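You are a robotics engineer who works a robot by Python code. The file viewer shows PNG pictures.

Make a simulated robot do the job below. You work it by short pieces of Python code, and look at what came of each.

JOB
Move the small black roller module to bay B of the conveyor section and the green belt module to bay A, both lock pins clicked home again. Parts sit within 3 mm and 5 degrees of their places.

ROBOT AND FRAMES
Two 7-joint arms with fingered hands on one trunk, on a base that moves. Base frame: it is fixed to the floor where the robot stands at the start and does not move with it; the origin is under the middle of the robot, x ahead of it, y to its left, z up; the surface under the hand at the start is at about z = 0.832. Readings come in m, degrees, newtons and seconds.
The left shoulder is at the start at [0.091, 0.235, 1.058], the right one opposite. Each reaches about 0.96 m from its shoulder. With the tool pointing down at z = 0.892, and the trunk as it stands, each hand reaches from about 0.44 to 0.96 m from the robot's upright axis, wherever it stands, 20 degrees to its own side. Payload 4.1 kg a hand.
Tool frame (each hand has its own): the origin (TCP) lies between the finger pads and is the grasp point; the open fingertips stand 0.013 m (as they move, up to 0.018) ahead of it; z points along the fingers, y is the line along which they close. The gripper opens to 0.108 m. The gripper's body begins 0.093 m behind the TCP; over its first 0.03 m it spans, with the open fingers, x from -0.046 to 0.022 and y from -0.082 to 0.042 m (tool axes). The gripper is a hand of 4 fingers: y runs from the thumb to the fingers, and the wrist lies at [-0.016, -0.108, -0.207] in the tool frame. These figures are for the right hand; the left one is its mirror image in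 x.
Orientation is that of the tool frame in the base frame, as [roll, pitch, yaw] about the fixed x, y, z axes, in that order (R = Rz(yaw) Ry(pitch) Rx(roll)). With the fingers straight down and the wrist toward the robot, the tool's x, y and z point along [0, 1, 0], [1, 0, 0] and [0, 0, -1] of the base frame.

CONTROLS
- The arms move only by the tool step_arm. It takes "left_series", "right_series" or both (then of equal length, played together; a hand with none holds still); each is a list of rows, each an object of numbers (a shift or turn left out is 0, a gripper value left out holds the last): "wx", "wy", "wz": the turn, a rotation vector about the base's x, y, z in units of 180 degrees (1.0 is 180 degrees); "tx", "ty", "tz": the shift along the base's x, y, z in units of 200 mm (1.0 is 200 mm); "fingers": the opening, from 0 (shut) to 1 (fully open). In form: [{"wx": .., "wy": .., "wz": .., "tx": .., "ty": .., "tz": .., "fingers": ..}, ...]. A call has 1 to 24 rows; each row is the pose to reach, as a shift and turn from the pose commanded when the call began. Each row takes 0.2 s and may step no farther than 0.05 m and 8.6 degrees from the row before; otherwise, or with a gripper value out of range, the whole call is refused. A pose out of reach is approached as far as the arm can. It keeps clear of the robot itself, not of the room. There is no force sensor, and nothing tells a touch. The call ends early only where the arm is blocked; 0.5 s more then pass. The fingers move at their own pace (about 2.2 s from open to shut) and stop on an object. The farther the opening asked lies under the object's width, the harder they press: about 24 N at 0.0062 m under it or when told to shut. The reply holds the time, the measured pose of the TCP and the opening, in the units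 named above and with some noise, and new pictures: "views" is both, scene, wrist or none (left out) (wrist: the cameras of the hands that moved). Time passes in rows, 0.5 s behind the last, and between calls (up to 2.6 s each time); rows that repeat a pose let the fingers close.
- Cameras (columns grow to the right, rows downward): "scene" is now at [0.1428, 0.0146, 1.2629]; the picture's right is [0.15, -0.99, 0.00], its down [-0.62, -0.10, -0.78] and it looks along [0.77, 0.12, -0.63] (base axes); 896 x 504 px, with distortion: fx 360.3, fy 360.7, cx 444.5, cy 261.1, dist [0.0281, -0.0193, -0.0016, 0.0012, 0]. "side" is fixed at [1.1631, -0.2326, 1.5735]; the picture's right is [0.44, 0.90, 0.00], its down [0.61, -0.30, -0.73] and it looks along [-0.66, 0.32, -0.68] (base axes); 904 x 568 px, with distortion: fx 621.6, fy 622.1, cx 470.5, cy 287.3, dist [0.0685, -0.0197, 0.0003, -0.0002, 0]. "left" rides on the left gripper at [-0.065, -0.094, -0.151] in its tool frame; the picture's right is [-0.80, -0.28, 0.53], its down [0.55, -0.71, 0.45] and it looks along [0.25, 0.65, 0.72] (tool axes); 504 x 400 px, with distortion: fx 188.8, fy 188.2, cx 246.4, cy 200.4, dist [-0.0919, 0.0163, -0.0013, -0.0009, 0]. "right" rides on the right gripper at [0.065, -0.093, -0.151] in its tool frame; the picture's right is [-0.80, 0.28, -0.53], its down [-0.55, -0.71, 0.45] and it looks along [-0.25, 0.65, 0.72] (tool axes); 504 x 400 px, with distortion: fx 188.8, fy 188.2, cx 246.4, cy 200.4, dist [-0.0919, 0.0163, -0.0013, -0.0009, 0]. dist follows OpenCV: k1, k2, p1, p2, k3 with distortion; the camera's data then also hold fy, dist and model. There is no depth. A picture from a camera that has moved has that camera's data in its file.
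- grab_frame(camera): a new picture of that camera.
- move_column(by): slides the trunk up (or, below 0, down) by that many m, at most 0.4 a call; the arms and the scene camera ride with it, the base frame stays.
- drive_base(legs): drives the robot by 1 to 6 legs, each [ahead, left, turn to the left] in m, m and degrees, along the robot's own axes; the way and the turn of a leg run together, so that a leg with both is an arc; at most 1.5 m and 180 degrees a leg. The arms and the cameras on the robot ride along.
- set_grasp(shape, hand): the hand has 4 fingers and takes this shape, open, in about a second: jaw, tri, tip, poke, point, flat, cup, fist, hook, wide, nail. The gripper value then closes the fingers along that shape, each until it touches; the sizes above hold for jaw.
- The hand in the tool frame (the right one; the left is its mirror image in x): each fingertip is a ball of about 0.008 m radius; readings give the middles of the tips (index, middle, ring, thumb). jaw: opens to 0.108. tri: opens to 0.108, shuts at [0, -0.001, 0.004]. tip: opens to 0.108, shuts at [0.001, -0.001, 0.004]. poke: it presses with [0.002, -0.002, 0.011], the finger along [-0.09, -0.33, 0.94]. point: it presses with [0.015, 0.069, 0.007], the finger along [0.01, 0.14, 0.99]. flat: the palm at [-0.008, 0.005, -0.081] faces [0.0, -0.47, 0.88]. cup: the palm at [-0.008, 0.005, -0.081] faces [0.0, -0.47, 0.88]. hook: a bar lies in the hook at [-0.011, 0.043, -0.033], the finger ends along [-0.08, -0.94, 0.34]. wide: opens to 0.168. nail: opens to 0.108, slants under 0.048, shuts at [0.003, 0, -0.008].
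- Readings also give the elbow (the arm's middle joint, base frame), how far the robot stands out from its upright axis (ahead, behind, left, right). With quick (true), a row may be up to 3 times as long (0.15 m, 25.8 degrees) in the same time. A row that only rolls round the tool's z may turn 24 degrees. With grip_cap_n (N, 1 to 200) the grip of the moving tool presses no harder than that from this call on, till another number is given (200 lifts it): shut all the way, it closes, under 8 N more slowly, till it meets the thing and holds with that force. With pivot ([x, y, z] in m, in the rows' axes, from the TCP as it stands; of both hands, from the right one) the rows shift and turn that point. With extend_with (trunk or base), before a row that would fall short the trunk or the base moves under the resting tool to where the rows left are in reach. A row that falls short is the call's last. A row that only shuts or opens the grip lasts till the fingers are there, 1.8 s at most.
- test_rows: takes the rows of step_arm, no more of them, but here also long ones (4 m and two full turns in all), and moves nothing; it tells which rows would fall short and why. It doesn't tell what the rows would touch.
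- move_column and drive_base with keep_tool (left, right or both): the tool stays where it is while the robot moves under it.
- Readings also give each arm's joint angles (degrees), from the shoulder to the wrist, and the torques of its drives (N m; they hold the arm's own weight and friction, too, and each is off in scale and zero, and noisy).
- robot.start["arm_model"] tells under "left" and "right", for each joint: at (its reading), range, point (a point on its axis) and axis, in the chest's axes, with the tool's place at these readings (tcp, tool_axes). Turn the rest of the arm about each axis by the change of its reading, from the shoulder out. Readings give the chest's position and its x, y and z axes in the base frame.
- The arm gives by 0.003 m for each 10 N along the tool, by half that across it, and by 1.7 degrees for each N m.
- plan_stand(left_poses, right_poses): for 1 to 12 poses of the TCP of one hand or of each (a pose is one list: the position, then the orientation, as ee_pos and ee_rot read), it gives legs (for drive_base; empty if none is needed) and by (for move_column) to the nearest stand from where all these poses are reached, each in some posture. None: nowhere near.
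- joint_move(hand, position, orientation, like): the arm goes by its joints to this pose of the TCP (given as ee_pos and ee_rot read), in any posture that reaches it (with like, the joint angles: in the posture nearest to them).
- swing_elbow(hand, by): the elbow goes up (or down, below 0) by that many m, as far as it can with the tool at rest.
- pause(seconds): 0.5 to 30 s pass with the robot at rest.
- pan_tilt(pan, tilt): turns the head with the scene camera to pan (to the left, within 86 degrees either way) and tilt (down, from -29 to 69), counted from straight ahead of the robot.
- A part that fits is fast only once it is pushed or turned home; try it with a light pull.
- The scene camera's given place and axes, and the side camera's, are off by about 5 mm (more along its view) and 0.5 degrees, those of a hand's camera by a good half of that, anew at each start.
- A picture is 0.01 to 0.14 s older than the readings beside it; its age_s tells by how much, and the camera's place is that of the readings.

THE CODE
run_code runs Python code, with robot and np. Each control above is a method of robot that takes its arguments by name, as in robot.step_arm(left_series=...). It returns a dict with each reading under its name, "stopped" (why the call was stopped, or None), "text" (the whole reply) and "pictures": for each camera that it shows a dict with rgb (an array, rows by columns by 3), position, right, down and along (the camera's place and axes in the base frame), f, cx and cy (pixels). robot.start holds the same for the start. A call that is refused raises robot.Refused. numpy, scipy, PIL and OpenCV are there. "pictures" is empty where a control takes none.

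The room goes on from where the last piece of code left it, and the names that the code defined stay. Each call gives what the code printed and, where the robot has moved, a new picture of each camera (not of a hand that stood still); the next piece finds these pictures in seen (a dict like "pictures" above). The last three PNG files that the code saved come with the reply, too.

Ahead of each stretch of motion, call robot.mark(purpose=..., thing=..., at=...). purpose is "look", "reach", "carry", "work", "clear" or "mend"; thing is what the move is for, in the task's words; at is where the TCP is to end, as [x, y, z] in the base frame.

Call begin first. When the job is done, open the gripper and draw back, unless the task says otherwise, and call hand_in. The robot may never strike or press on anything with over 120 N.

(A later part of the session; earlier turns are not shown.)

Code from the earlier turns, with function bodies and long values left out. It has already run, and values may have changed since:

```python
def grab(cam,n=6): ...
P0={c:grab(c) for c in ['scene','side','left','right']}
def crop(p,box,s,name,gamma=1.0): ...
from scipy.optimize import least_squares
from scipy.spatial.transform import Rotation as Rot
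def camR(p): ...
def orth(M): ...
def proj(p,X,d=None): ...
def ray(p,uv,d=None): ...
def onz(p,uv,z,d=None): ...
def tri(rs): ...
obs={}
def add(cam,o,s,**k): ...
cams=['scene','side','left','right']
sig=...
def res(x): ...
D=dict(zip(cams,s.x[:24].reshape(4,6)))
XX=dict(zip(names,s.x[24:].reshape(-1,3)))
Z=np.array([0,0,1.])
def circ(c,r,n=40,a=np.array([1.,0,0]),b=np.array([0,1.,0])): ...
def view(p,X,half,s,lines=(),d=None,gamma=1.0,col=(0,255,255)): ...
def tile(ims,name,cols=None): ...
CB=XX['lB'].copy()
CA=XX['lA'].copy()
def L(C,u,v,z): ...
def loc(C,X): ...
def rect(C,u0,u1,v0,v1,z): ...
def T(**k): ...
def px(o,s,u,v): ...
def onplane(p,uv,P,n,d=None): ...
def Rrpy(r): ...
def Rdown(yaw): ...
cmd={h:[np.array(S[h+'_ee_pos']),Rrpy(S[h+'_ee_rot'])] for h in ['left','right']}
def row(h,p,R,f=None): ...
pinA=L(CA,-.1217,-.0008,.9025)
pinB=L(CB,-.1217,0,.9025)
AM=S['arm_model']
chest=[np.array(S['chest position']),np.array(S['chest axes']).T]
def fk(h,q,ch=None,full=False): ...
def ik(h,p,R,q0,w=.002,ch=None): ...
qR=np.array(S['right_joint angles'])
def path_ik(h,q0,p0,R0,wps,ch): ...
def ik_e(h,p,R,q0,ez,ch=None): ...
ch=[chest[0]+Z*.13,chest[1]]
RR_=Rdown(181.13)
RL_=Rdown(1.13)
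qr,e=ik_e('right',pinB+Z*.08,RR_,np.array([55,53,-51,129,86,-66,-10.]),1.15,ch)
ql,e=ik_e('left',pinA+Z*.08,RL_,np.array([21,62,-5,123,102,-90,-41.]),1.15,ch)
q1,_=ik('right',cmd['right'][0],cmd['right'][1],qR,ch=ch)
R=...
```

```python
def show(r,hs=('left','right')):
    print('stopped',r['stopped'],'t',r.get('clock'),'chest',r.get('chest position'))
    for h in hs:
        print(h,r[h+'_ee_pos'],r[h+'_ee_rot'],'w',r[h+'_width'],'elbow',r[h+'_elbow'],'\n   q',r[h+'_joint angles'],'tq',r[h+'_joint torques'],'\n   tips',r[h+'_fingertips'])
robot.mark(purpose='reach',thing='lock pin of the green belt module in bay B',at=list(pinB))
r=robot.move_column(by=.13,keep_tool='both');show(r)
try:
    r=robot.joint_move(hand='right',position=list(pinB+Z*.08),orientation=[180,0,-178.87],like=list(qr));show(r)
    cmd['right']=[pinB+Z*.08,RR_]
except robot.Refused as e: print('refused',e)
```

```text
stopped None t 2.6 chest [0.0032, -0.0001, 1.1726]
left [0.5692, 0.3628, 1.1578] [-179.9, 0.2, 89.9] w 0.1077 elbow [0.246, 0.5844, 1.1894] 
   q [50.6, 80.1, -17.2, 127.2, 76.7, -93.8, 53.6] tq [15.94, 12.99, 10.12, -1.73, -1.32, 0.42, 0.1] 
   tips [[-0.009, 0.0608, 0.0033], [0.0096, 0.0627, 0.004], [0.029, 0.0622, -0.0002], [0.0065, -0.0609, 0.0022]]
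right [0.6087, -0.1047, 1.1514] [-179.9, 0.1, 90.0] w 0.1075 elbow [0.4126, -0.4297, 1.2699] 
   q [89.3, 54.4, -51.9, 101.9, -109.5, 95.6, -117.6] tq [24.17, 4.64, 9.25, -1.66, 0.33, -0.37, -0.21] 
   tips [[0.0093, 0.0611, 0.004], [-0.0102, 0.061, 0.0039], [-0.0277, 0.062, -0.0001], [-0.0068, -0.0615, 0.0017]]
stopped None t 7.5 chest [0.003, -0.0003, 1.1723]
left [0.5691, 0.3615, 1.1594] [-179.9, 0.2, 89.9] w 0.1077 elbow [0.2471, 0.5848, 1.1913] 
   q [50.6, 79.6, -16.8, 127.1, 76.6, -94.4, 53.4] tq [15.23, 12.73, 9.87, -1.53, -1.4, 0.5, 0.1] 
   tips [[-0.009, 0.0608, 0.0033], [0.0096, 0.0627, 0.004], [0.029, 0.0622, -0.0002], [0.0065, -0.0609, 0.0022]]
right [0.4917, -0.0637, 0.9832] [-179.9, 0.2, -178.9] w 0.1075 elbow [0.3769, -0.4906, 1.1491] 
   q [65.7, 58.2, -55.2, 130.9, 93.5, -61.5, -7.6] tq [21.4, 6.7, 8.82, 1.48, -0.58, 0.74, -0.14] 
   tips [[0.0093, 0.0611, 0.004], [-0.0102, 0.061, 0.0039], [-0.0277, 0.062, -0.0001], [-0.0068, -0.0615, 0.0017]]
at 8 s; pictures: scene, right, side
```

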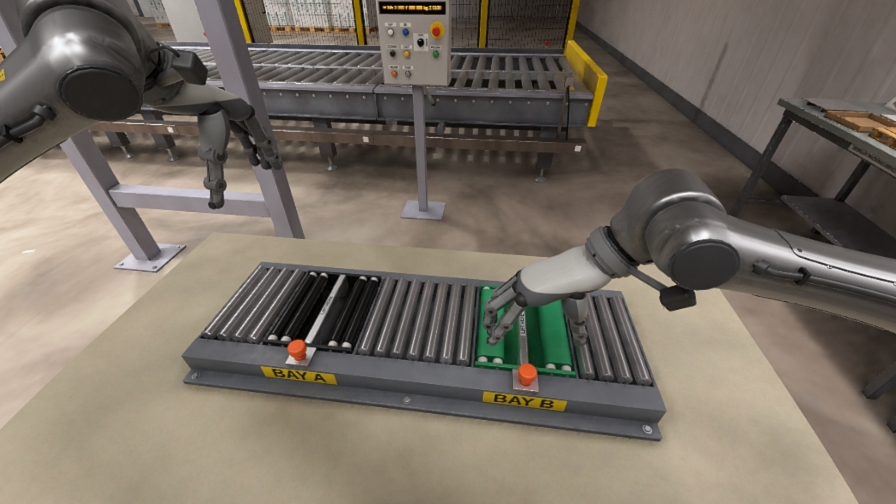

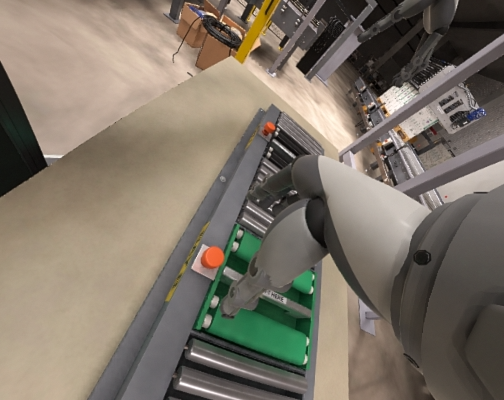

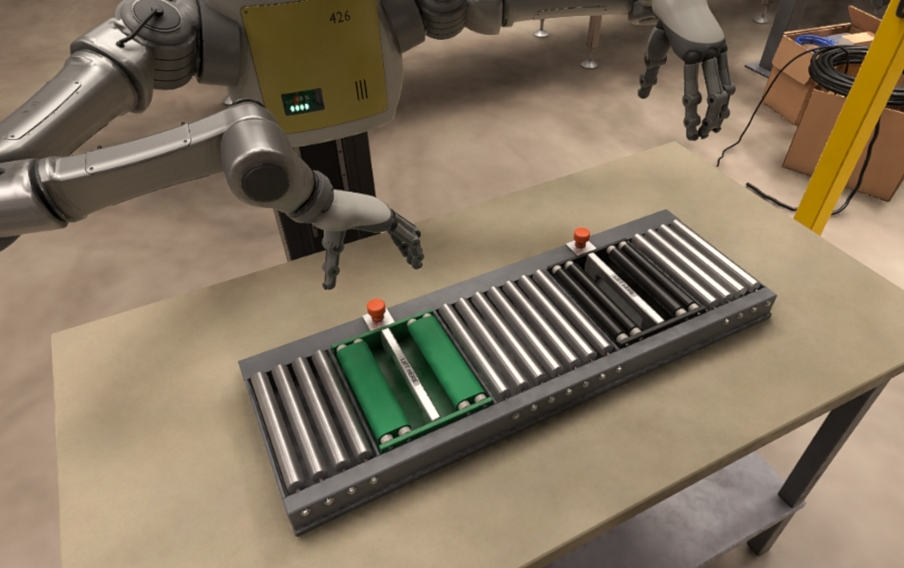

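```python
P1={c:grab(c) for c in ['scene','side','right']}; r1=r
from scipy.spatial.transform import Slerp
grip={'left':1.0,'right':1.0}
def seg(p0,R0,p1,R1,n,f0=None,f1=None,ease=True):
    out=[];w=(R1*R0.inv()).as_rotvec()
    for k in range(1,n+1):
        s=k/n
        if ease: s=.5*s+.5*(s*s*(3-2*s))
        out.append((np.array(p0)+(np.array(p1)-p0)*s,Rot.from_rotvec(w*s)*R0,None if f1 is None else (f1 if f0 is None else f0+(f1-f0)*k/n)))
    return out
def play(left=None,right=None,views='none',**k):
    a={};W={'left':left,'right':right};n=max(len(w) for w in W.values() if w)
    for h,w in W.items():
        if w:
            w=list(w)+[w[-1]]*(n-len(w));W[h]=w;a[h+'_series']=[row(h,*x) for x in w]
    r=robot.step_arm(views=views,**a,**k)
    for h,w in W.items():
        if w:
            cmd[h]=[np.array(w[-1][0]),w[-1][1]]
            e=np.array(r[h+'_ee_pos'])-cmd[h][0]
            print(h,'err mm',np.round(e*1000,1),'deg',np.round(np.degrees((Rrpy(r[h+'_ee_rot'])*cmd[h][1].inv()).as_rotvec()),2))
    show(r,[h for h in W if W[h]])
    if r['stopped']: print(r['text'])
    return r
def to(h,p,n,R=None,f=None,f0=None,ease=True): return seg(cmd[h][0],cmd[h][1],p,R if R is not None else cmd[h][1],n,f0,f,ease)
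robot.mark(purpose='reach',thing='lock pins in bay A and bay B',at=list(pinA+Z*.035))
wl=to('left',pinA+Z*.035,14,RL_,f=.46,f0=1.)
wr=to('right',pinB+Z*.035,14,RR_,f=.46,f0=1.)
r=play(wl,wr);r2=r
P2={c:grab(c) for c in ['scene','side','right','left']}
```

```text
left err mm [-1.1 -0.3  2.4] deg [-0.3  -0.21  0.17]
right err mm [-0.6  1.2  0.8] deg [ 0.   -0.2  -0.13]
stopped None t 11.5 chest [0.0027, -0.0003, 1.1723]
left [0.4828, 0.3174, 0.9399] [179.7, -0.2, 1.3] w 0.0514 elbow [0.2, 0.5858, 1.061] 
   q [22.7, 69.2, -9.7, 123.7, 106.4, -82.5, -41.2] tq [13.66, 15.36, 10.01, 1.42, -0.2, 0.49, 0.08] 
   tips [[-0.0093, 0.0338, 0.0037], [0.0097, 0.0328, 0.0043], [0.0267, 0.0341, 0.0002], [0.0032, -0.0322, 0.0035]]
right [0.4911, -0.0628, 0.9383] [180.0, 0.2, -179.0] w 0.0499 elbow [0.3694, -0.4881, 1.1193] 
   q [61.4, 56.7, -58.2, 130.6, 87.6, -59.4, -8.6] tq [20.76, 6.47, 8.78, 2.22, -0.65, 0.73, -0.18] 
   tips [[0.0076, 0.0321, 0.0042], [-0.01, 0.0328, 0.0039], [-0.0269, 0.0332, 0.0], [-0.0025, -0.0338, 0.0034]]
at 12 s; pictures: scene, right, left, side
```

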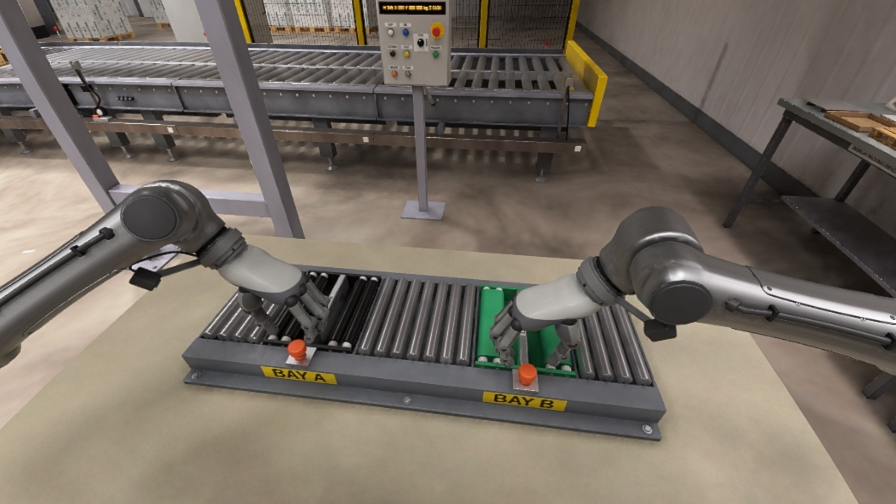

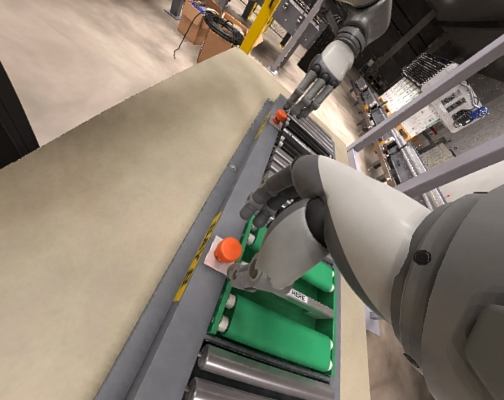

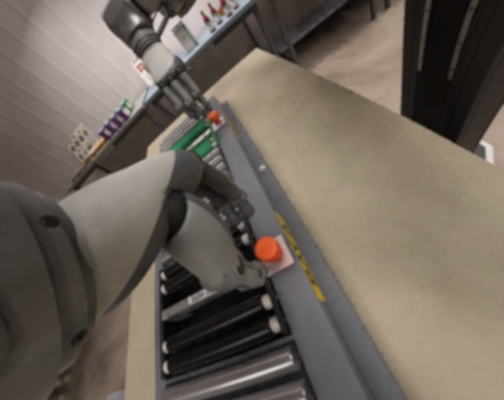

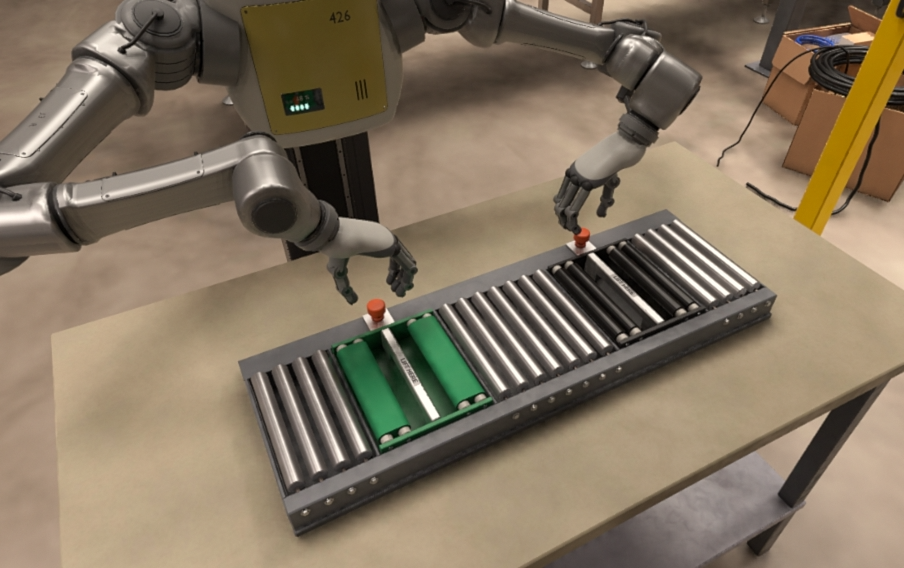

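```python
def tips(r,h): return np.array(r[h+'_ee_pos'])+Rrpy(r[h+'_ee_rot']).apply(np.array(r[h+'_fingertips']))
def ball(p,X,rad=.008):
    v=X-p['position'];v/=np.linalg.norm(v);a=np.cross(v,Z);a/=np.linalg.norm(a);return circ(X,rad,24,a,np.cross(v,a))
def pinm(X): return [circ(X,.0137),circ(X-Z*.014,.0137)]
ims=[]
for h,pin in [('right',pinB),('left',pinA)]:
    for c in ['scene','side',h]:
        p=P2[c];ims.append(view(p,pin+Z*.02,50,6,pinm(pin)+[ball(p,t) for t in tips(r2,h)],D[c],.7))
tile(ims,'a.png',3)
```

```text
at 12 s; pictures: a.png
```

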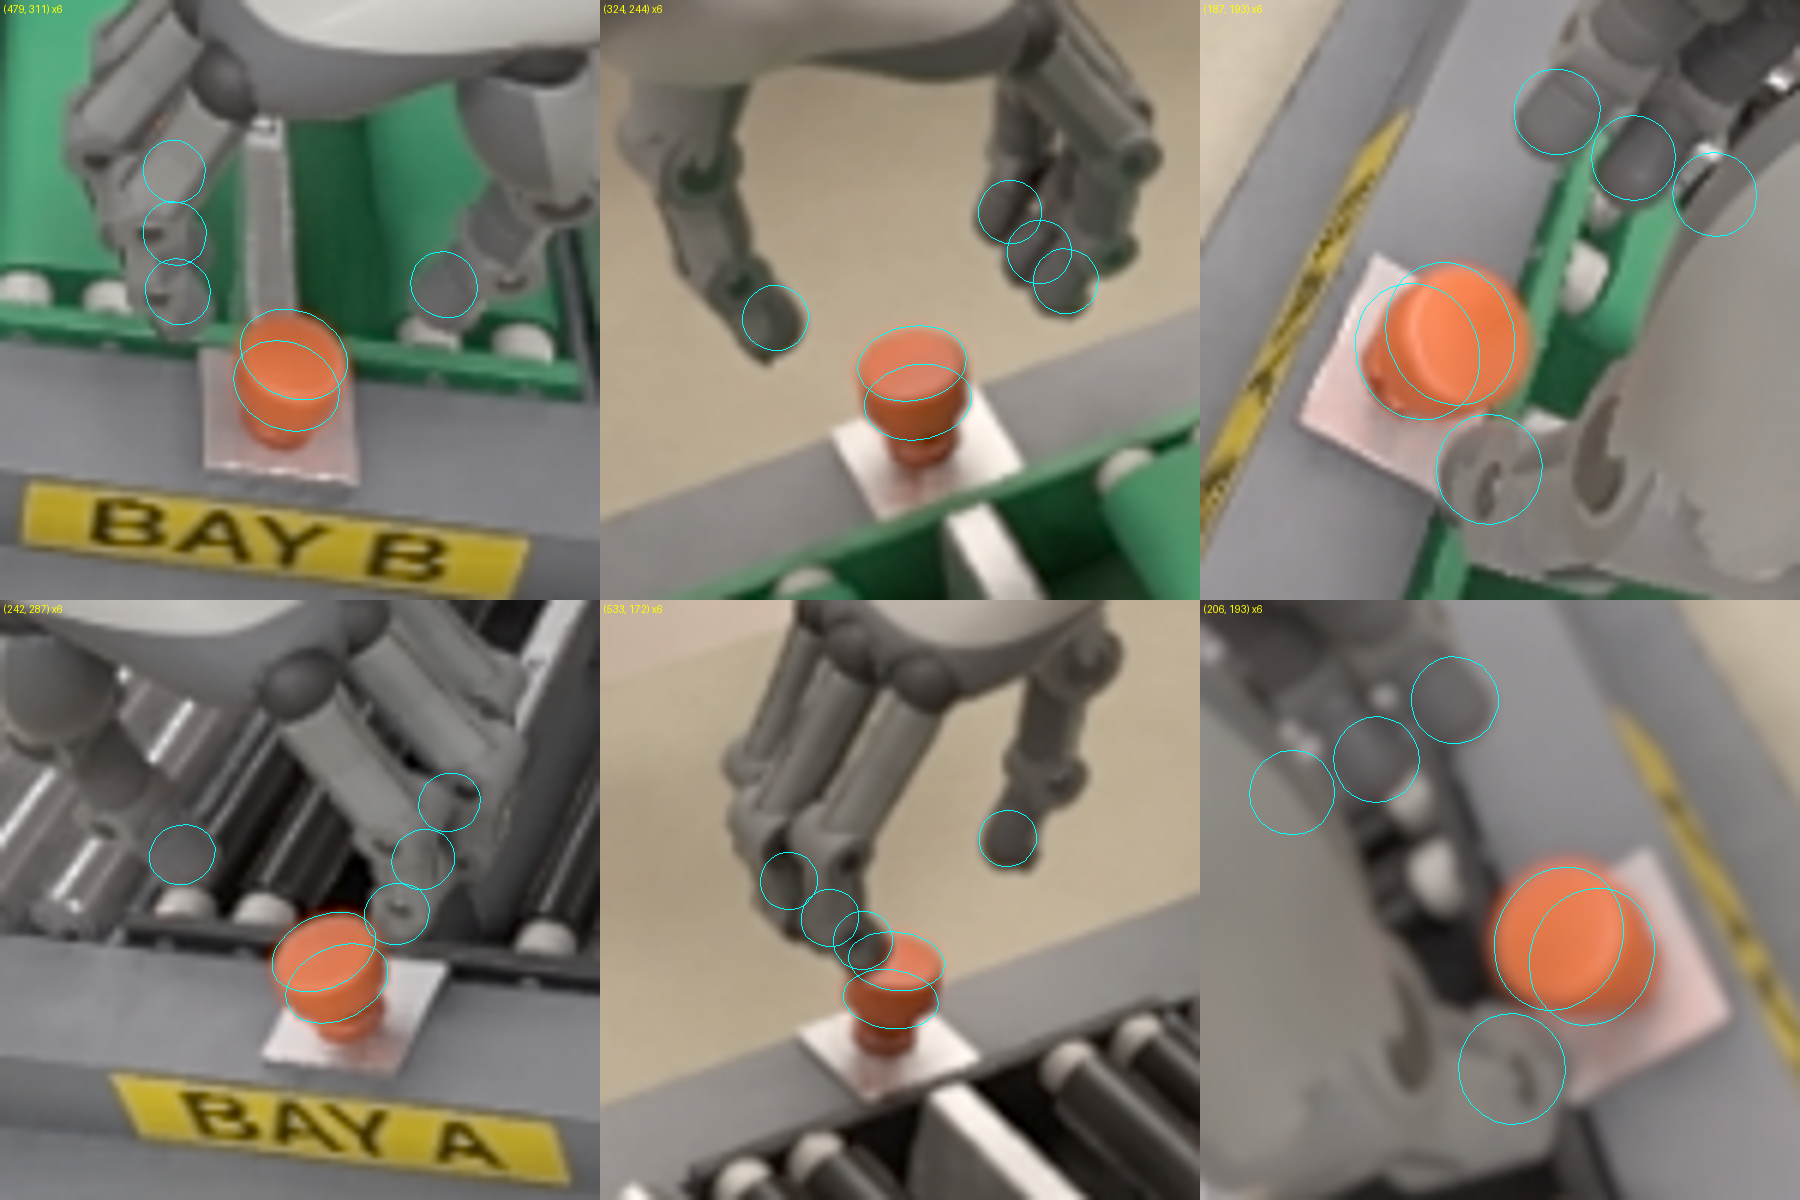

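```python
tile([view(P1['right'],pinB-Z*.01,30,10,[],D['right'],.9),view(P2['right'],pinB-Z*.01,30,10,[],D['right'],.9),view(P2['left'],pinA-Z*.01,30,10,[],D['left'],.9),
      view(P1['right'],pinA-Z*.01,30,10,[],D['right'],.9),view(P2['right'],pinA-Z*.01,30,10,[],D['right'],.9),view(P2['left'],pinB-Z*.01,30,10,[],D['left'],.9)],'a.png',3)
tile([view(P2['right'],(270,320),(90,70),6,[],gamma=.8),view(P2['left'],(225,320),(90,70),6,[],gamma=.6)],'b.png',1)
```

```text
at 12 s; pictures: a.png, b.png
```

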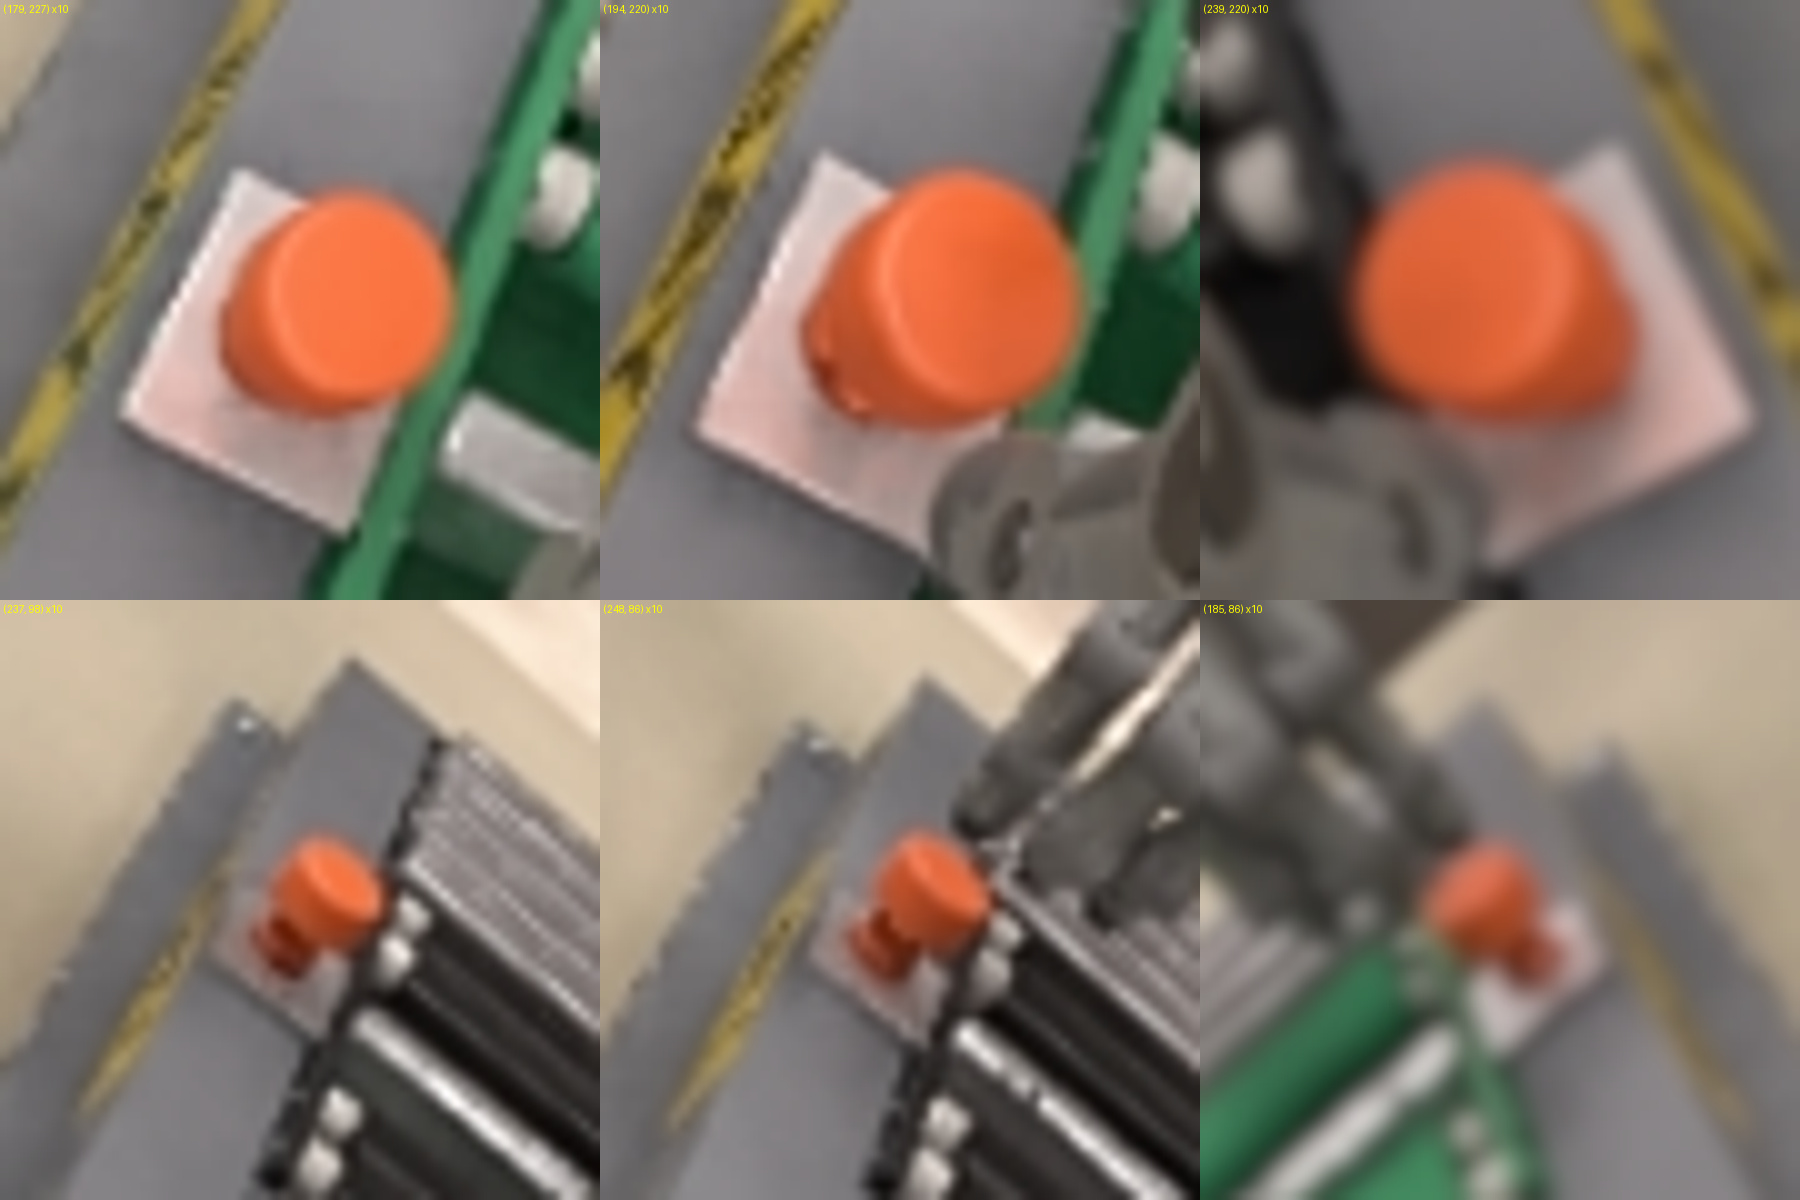

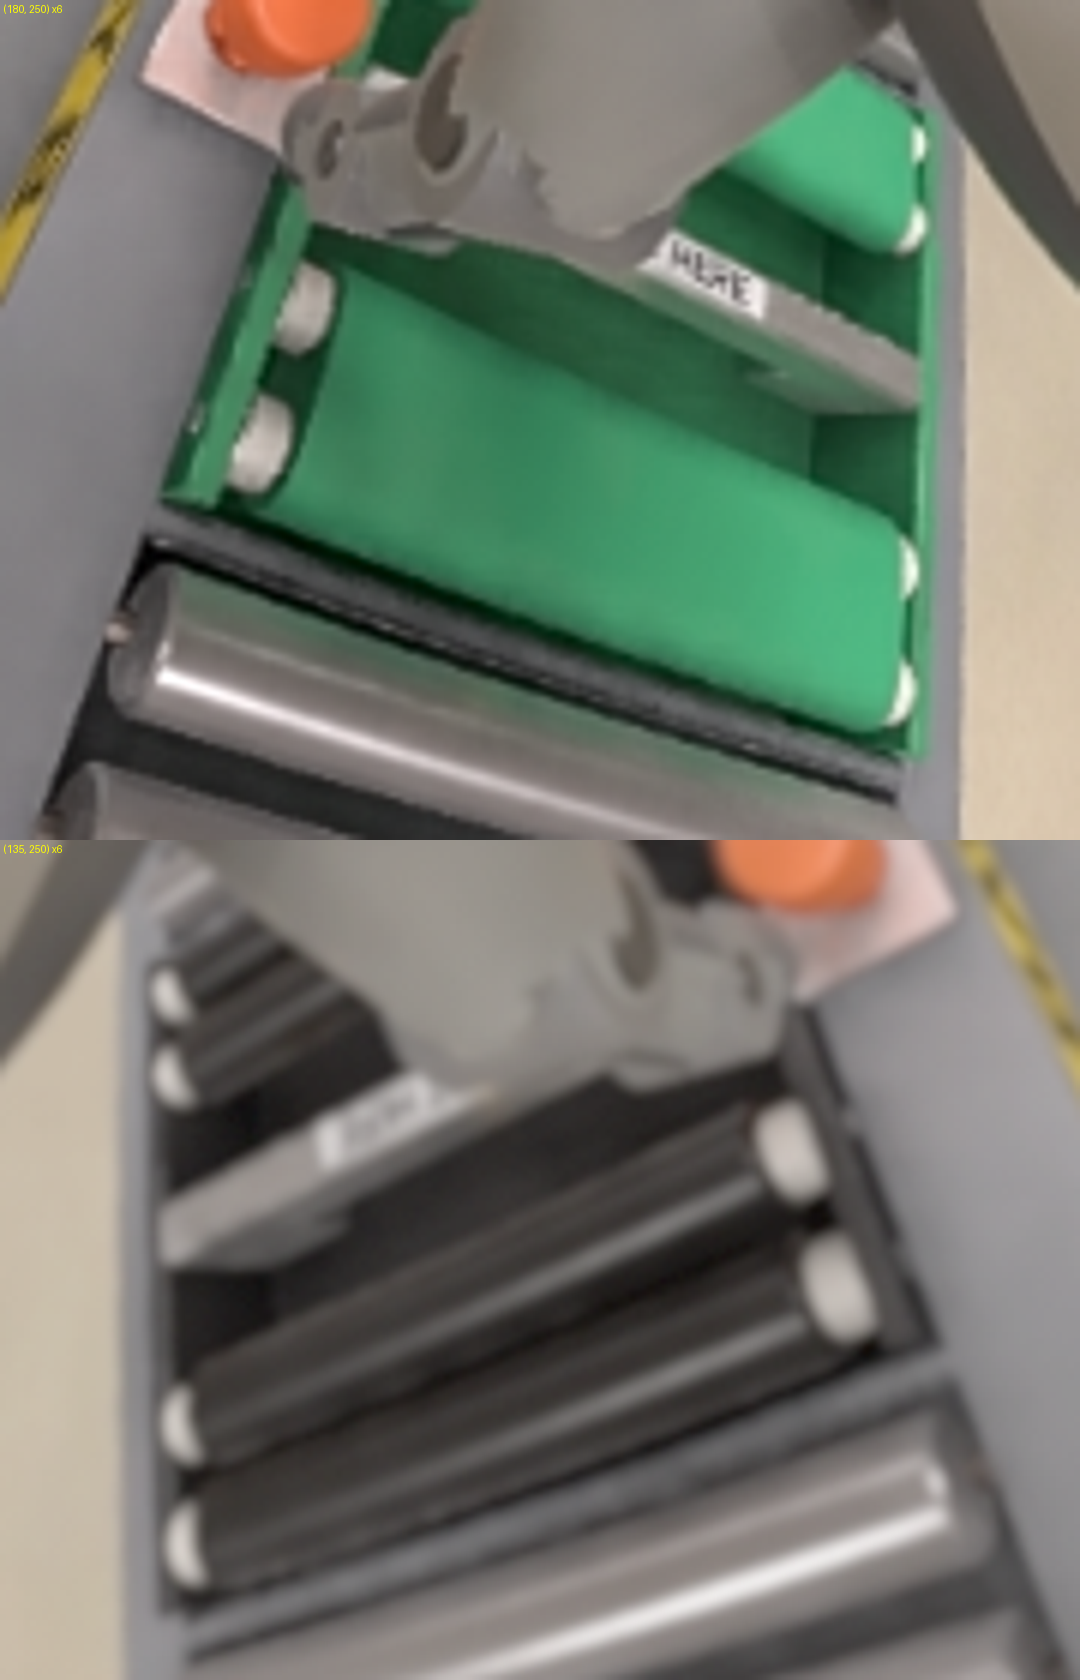

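```python
VIEWS={('0',c):P0[c] for c in cams}
VIEWS.update({('1',c):P1[c] for c in P1});VIEWS.update({('2',c):P2[c] for c in P2})
OB={n:{('0',c):uv for c,uv in o.items()} for n,o in obs.items()}
def add2(key,o,s,**k):
    for n,(u,v) in k.items(): OB.setdefault(n,{})[key]=(o[0]+u/s-.5,o[1]+v/s-.5)
add2(('1','right'),(179,227),10,pinB=(359,297),tBnl=(238,168),tBnr=(120,413))
add2(('2','right'),(194,220),10,pinB=(376,287),tBnl=(222,149),tBnr=(95,432))
add2(('2','left'),(239,220),10,pinA=(268,282),tAnr=(417,138),tAnl=(557,424))
add2(('1','right'),(237,98),10,pinA=(343,278),boltL=(245,124))
add2(('2','right'),(248,86),10,pinA=(349,273),boltL=(216,142))
add2(('2','left'),(185,86),10,pinB=(265,280))
add2(('2','scene'),(479,311),6,pinB=(296,355),tBnl=(206,468),tBnr=(358,486))
add2(('2','scene'),(242,287),6,pinA=(325,352),tAnl=(262,456),tAnr=(394,472),tAfr=(447,364))
add2(('2','right'),(180,250),6,gnr=(187,505),gfr=(928,755))
def bundle():
    global D,XX
    names=list(OB);X0=np.array([XX[n] if n in XX else tri([ray(VIEWS[k],uv,D[k[1]]) for k,uv in OB[n].items()]) for n in names])
    keys=[k for k in VIEWS]
    nv=len(keys)
    def res(x):
        Dd=x[:24].reshape(4,6);E=x[24:24+6*nv].reshape(nv,6);X=x[24+6*nv:].reshape(-1,3);r=[]
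        for i,c in enumerate(cams): r+=list(Dd[i]/sig[c])
        for i,k in enumerate(keys):
            r+=list(E[i]/(np.array([.0005]*3+[np.radians(.12)]*3)*(.01 if k[1]=='side' else 1)))
            js=[j for j,n in enumerate(names) if k in OB[n]]
            if js: r+=list(((proj(VIEWS[k],X[js],Dd[cams.index(k[1])]+E[i])-np.array([OB[names[j]][k] for j in js]))/.4).ravel())
        return np.array(r)
    s=least_squares(res,np.r_[np.concatenate([D[c] for c in cams]),np.zeros(6*nv),X0.ravel()],loss='soft_l1',x_scale=.001)
    D=dict(zip(cams,s.x[:24].reshape(4,6)));XX=dict(zip(names,s.x[24+6*nv:].reshape(-1,3)))
    print('cost',s.cost)
    for c in cams: print(c,D[c][:3]*1000,np.degrees(D[c][3:]))
bundle()
for n in XX: print(n,XX[n],loc(CB if XX[n][1]<.1 else CA,XX[n]))
```

```text
cost 48.7814250357042
scene [-0.4463  2.4984  1.6877] [-0.1826 -0.0305 -0.0956]
side [ 4.7265 -1.4427  2.0357] [ 0.1212  0.1101 -0.2356]
left [1.0612 0.0502 1.6658] [ 0.2694  0.0869 -0.0278]
right [ 0.362  -3.4803 -2.7265] [ 0.3567  0.2941 -0.0984]
pinB [ 0.4924 -0.0622  0.9044] [-0.1209  0.0018  0.9044]
tBnl [ 0.4765 -0.0424  0.8737] [-0.1365  0.0218  0.8737]
tBnr [ 0.4771 -0.0821  0.8749] [-0.1366 -0.0179  0.8749]
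gnl [0.5144 0.0203 0.8788] [-0.0973  0.0838  0.8788]
gnr [ 0.5168 -0.1437  0.8774] [-0.0981 -0.0802  0.8774]
gfl [0.7101 0.0247 0.8773] [0.0984 0.0844 0.8773]
gfr [ 0.7134 -0.1378  0.8774] [ 0.0985 -0.0782  0.8774]
bBf [ 0.7043 -0.0571  0.8768] [0.0911 0.0026 0.8768]
lB [ 0.6134 -0.0594  0.8774] [0.0001 0.0022 0.8774]
bBn [ 0.5224 -0.0613  0.8789] [-0.0909  0.0021  0.8789]
boltR [ 0.4649 -0.254   0.8315] [-0.1522 -0.1895  0.8315]
pinA [0.4831 0.3179 0.904 ] [-0.1225 -0.0006  0.904 ]
tAnl [0.4664 0.3373 0.8747] [-0.1388  0.0192  0.8747]
tAnr [0.4678 0.2972 0.8744] [-0.1382 -0.021   0.8744]
tAfr [0.5043 0.2986 0.8756] [-0.1017 -0.0204  0.8756]
bAn [0.5127 0.3195 0.8777] [-0.0929  0.0005  0.8777]
bAf [0.6957 0.3232 0.8778] [0.0902 0.0005 0.8778]
lA [0.6041 0.3217 0.8777] [-0.0014  0.0008  0.8777]
tAfl [0.5026 0.3387 0.876 ] [-0.1026  0.0198  0.876 ]
boltL [0.4445 0.5076 0.8337] [-0.1573  0.1898  0.8337]
boltM [0.4579 0.125  0.8292] [-0.1515 -0.1929  0.8292]
at 12 s; pictures: none, as the robot has not moved
```

```python
th=np.radians(1.3); U=np.array([np.cos(th),np.sin(th),0]); V=np.array([-np.sin(th),np.cos(th),0])
CB=np.array([.6136,-.0594,0]);CA=np.array([.6046,.3212,0])
pinB=L(CB,-.1215,0,.9042);pinA=L(CA,-.1215,0,.9042);print(pinA,pinB)
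RR_=Rdown(181.3);RL_=Rdown(1.3)
gA=pinA+np.array([0,.001,-.0055]);gB=pinB+np.array([0,-.0012,-.005])
robot.mark(purpose='reach',thing='lock pins in bay A and bay B',at=list(gA))
wl=to('left',gA,5,RL_,f=.44)+[(gA,RL_,0.)]
wr=to('right',gB,5,RR_,f=.44)+[(gB,RR_,0.)]
r=play(wl,wr);r3=r
P3={c:grab(c,3) for c in ['scene','side','right','left']}
def look(P,r,items,half=50,s=6,name='a.png',extra=None):
    ims=[]
    for h,X,lines in items:
        for c in ['scene','side',h]:
            p=P[c];ims.append(view(p,X,half,s,lines+([ball(p,t) for t in tips(r,h)] if extra else []),D[c],.7))
    tile(ims,name,3)
look(P3,r3,[('right',pinB,pinm(pinB)),('left',pinA,pinm(pinA))],40,7)
```

```text
[0.4831 0.3184 0.9042] [ 0.4921 -0.0622  0.9042]
left err mm [-2.5  0.4  3.1] deg [-0.3  -0.21 -0.  ]
right err mm [ 0.9 -0.6 -1.9] deg [ 0.1 -0.1  0.2]
stopped None t 15.0 chest [0.0028, -0.0001, 1.1724]
left [0.4806, 0.3198, 0.9018] [179.7, -0.2, 1.3] w 0.0219 elbow [0.1901, 0.5801, 1.0419] 
   q [19.7, 67.3, -11.8, 123.0, 102.5, -80.5, -44.1] tq [13.52, 14.65, 9.93, 2.43, -0.07, 0.45, 0.13] 
   tips [[-0.0092, 0.0166, 0.0049], [0.0111, 0.0182, 0.004], [0.0272, 0.0138, 0.0002], [0.0003, -0.0176, 0.0023]]
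right [0.493, -0.064, 0.8973] [179.9, 0.1, -178.5] w 0.0205 elbow [0.3677, -0.4857, 1.0998] 
   q [58.0, 55.2, -60.7, 128.8, 83.8, -57.7, -11.2] tq [20.55, 6.26, 8.23, 2.66, -0.47, 0.48, -0.2] 
   tips [[0.0083, 0.0182, 0.0043], [-0.0101, 0.0169, 0.0046], [-0.0267, 0.0124, 0.0007], [-0.0003, -0.0183, 0.003]]
at 15 s; pictures: scene, right, left, side, a.png
```

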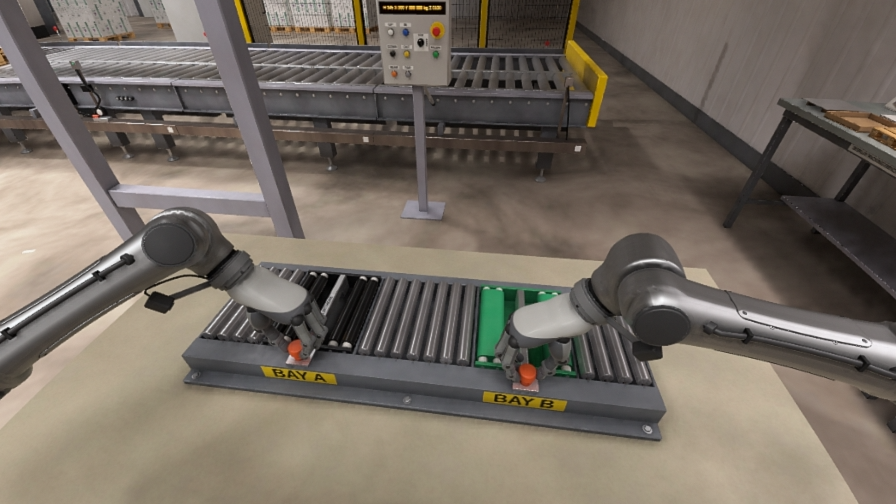

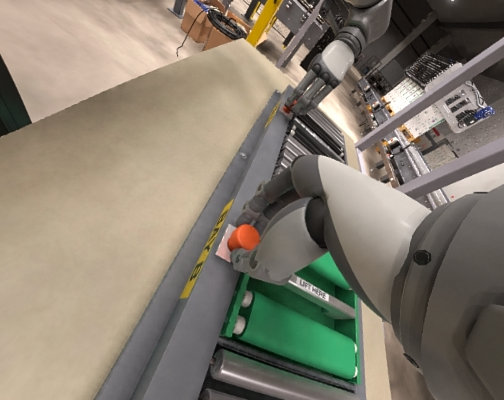

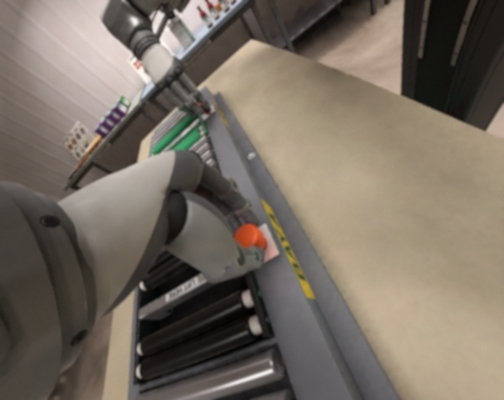

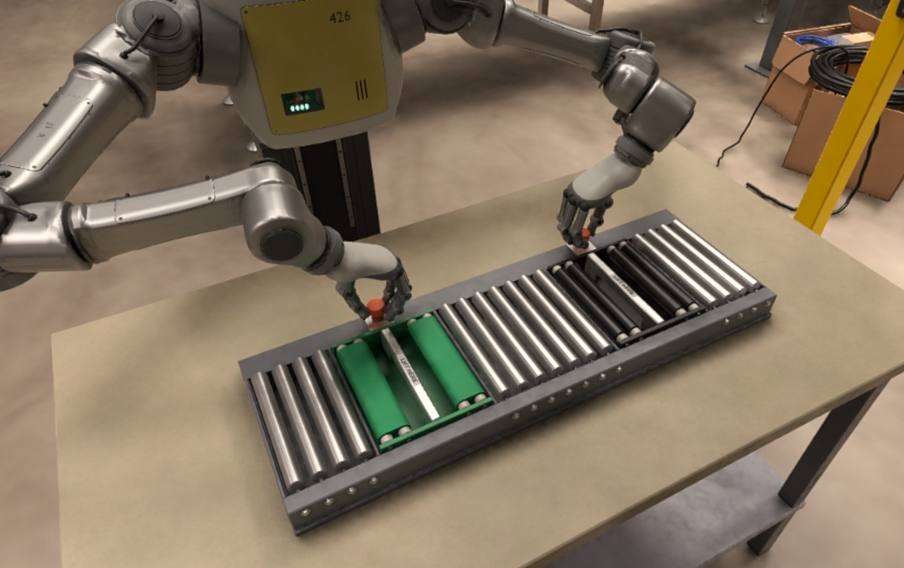

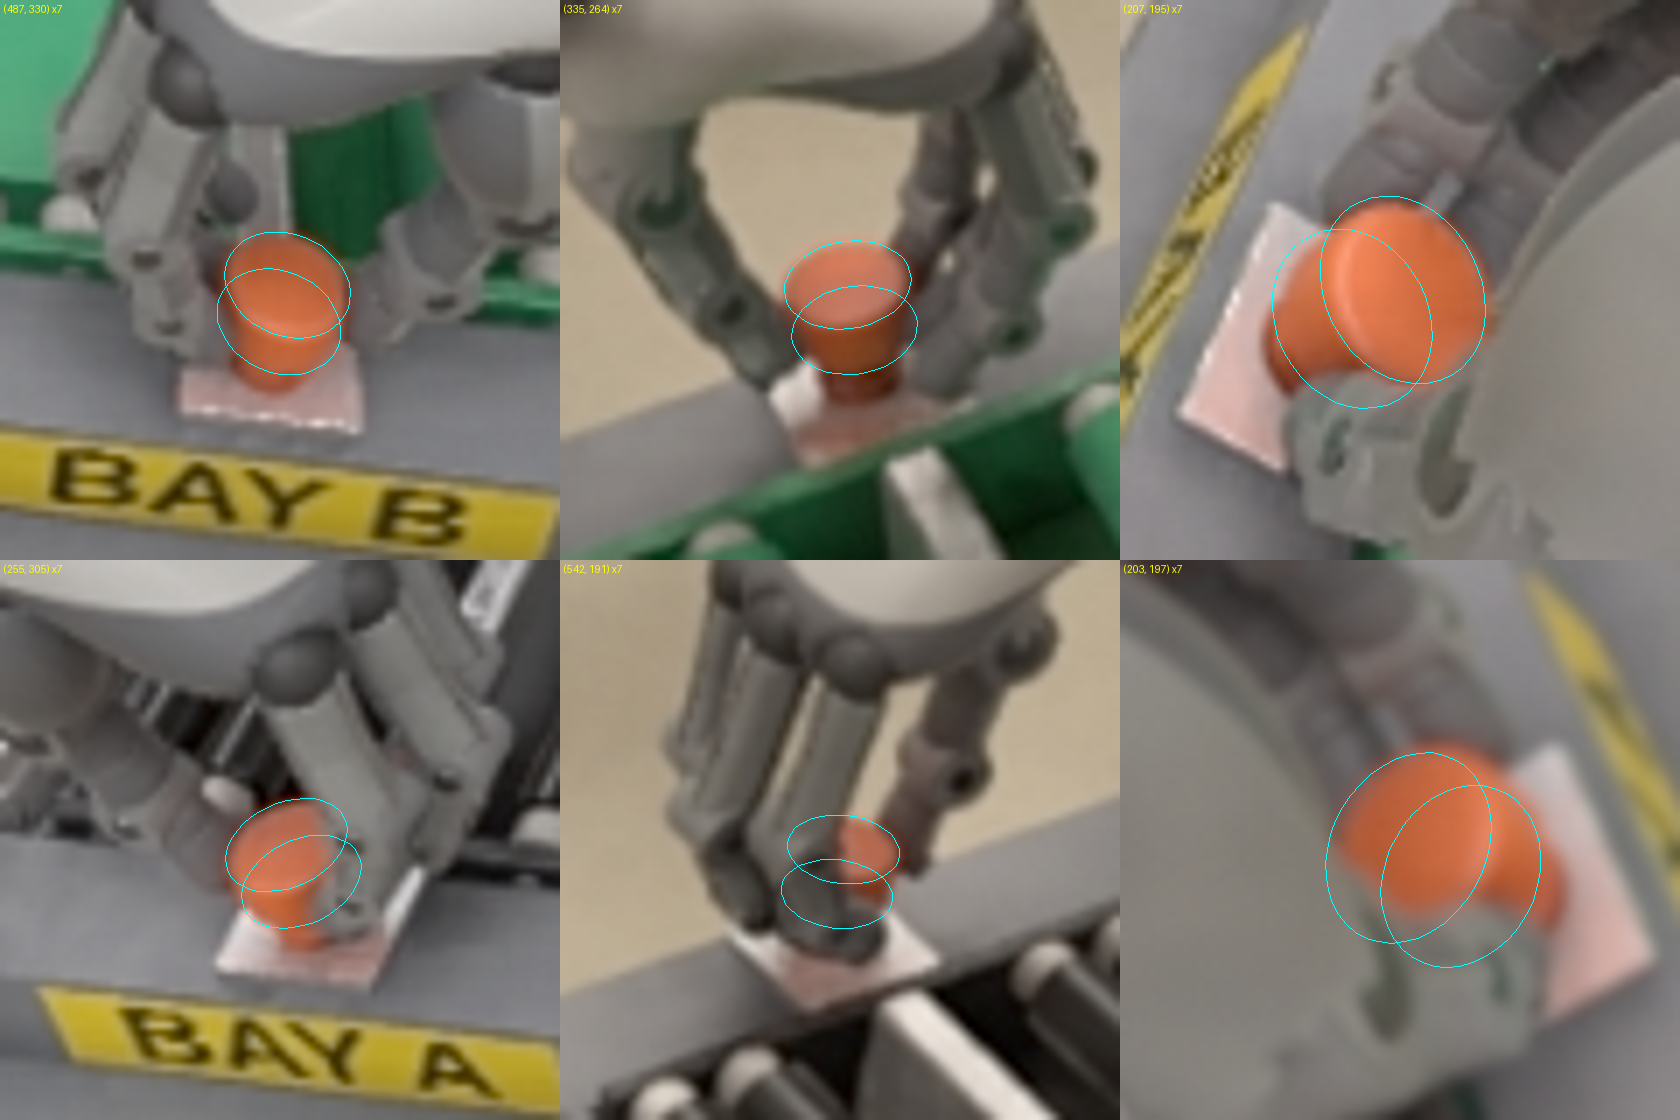

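```python
robot.mark(purpose='work',thing='pull both lock pins',at=list(gA+Z*.014))
r=play(to('left',gA+Z*.014,4),to('right',gB+Z*.014,4));r4=r
P4={c:grab(c,3) for c in ['scene','side','right','left']}
dR=np.array(r4['right_ee_pos'])-r3['right_ee_pos'];dL=np.array(r4['left_ee_pos'])-r3['left_ee_pos'];print(dR,dL)
look(P4,r4,[('right',pinB,pinm(pinB+dR)),('left',pinA,pinm(pinA+dL))],40,7)
```

```text
left err mm [-1.7 -1.9  7.9] deg [-0.29 -0.41  0.1 ]
right err mm [-0.4  1.3  0.4] deg [-0.1 -0.   0.2]
stopped None t 16.3 chest [0.0029, -0.0005, 1.1726]
left [0.4814, 0.3175, 0.9206] [179.7, -0.4, 1.4] w 0.0177 elbow [0.1946, 0.5845, 1.0548] 
   q [20.8, 68.4, -10.7, 123.6, 104.3, -81.2, -42.7] tq [14.04, 14.86, 9.92, 1.7, -0.15, 0.38, 0.07] 
   tips [[-0.0084, 0.0169, 0.0041], [0.0093, 0.0187, 0.0048], [0.0269, 0.0099, 0.0003], [-0.0003, -0.0172, 0.0035]]
right [0.4917, -0.0621, 0.9136] [-179.9, 0.0, -178.5] w 0.0181 elbow [0.3708, -0.4851, 1.1051] 
   q [59.4, 55.5, -59.8, 129.3, 85.3, -58.6, -10.3] tq [22.33, 5.85, 9.8, 3.07, -0.44, 1.04, -0.11] 
   tips [[0.0099, 0.0181, 0.004], [-0.0101, 0.0169, 0.0046], [-0.0274, 0.0116, -0.0005], [0.0001, -0.017, 0.0024]]
[-0.0013  0.0019  0.0163] [ 0.0008 -0.0023  0.0188]
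at 16 s; pictures: scene, right, left, side, a.png
```

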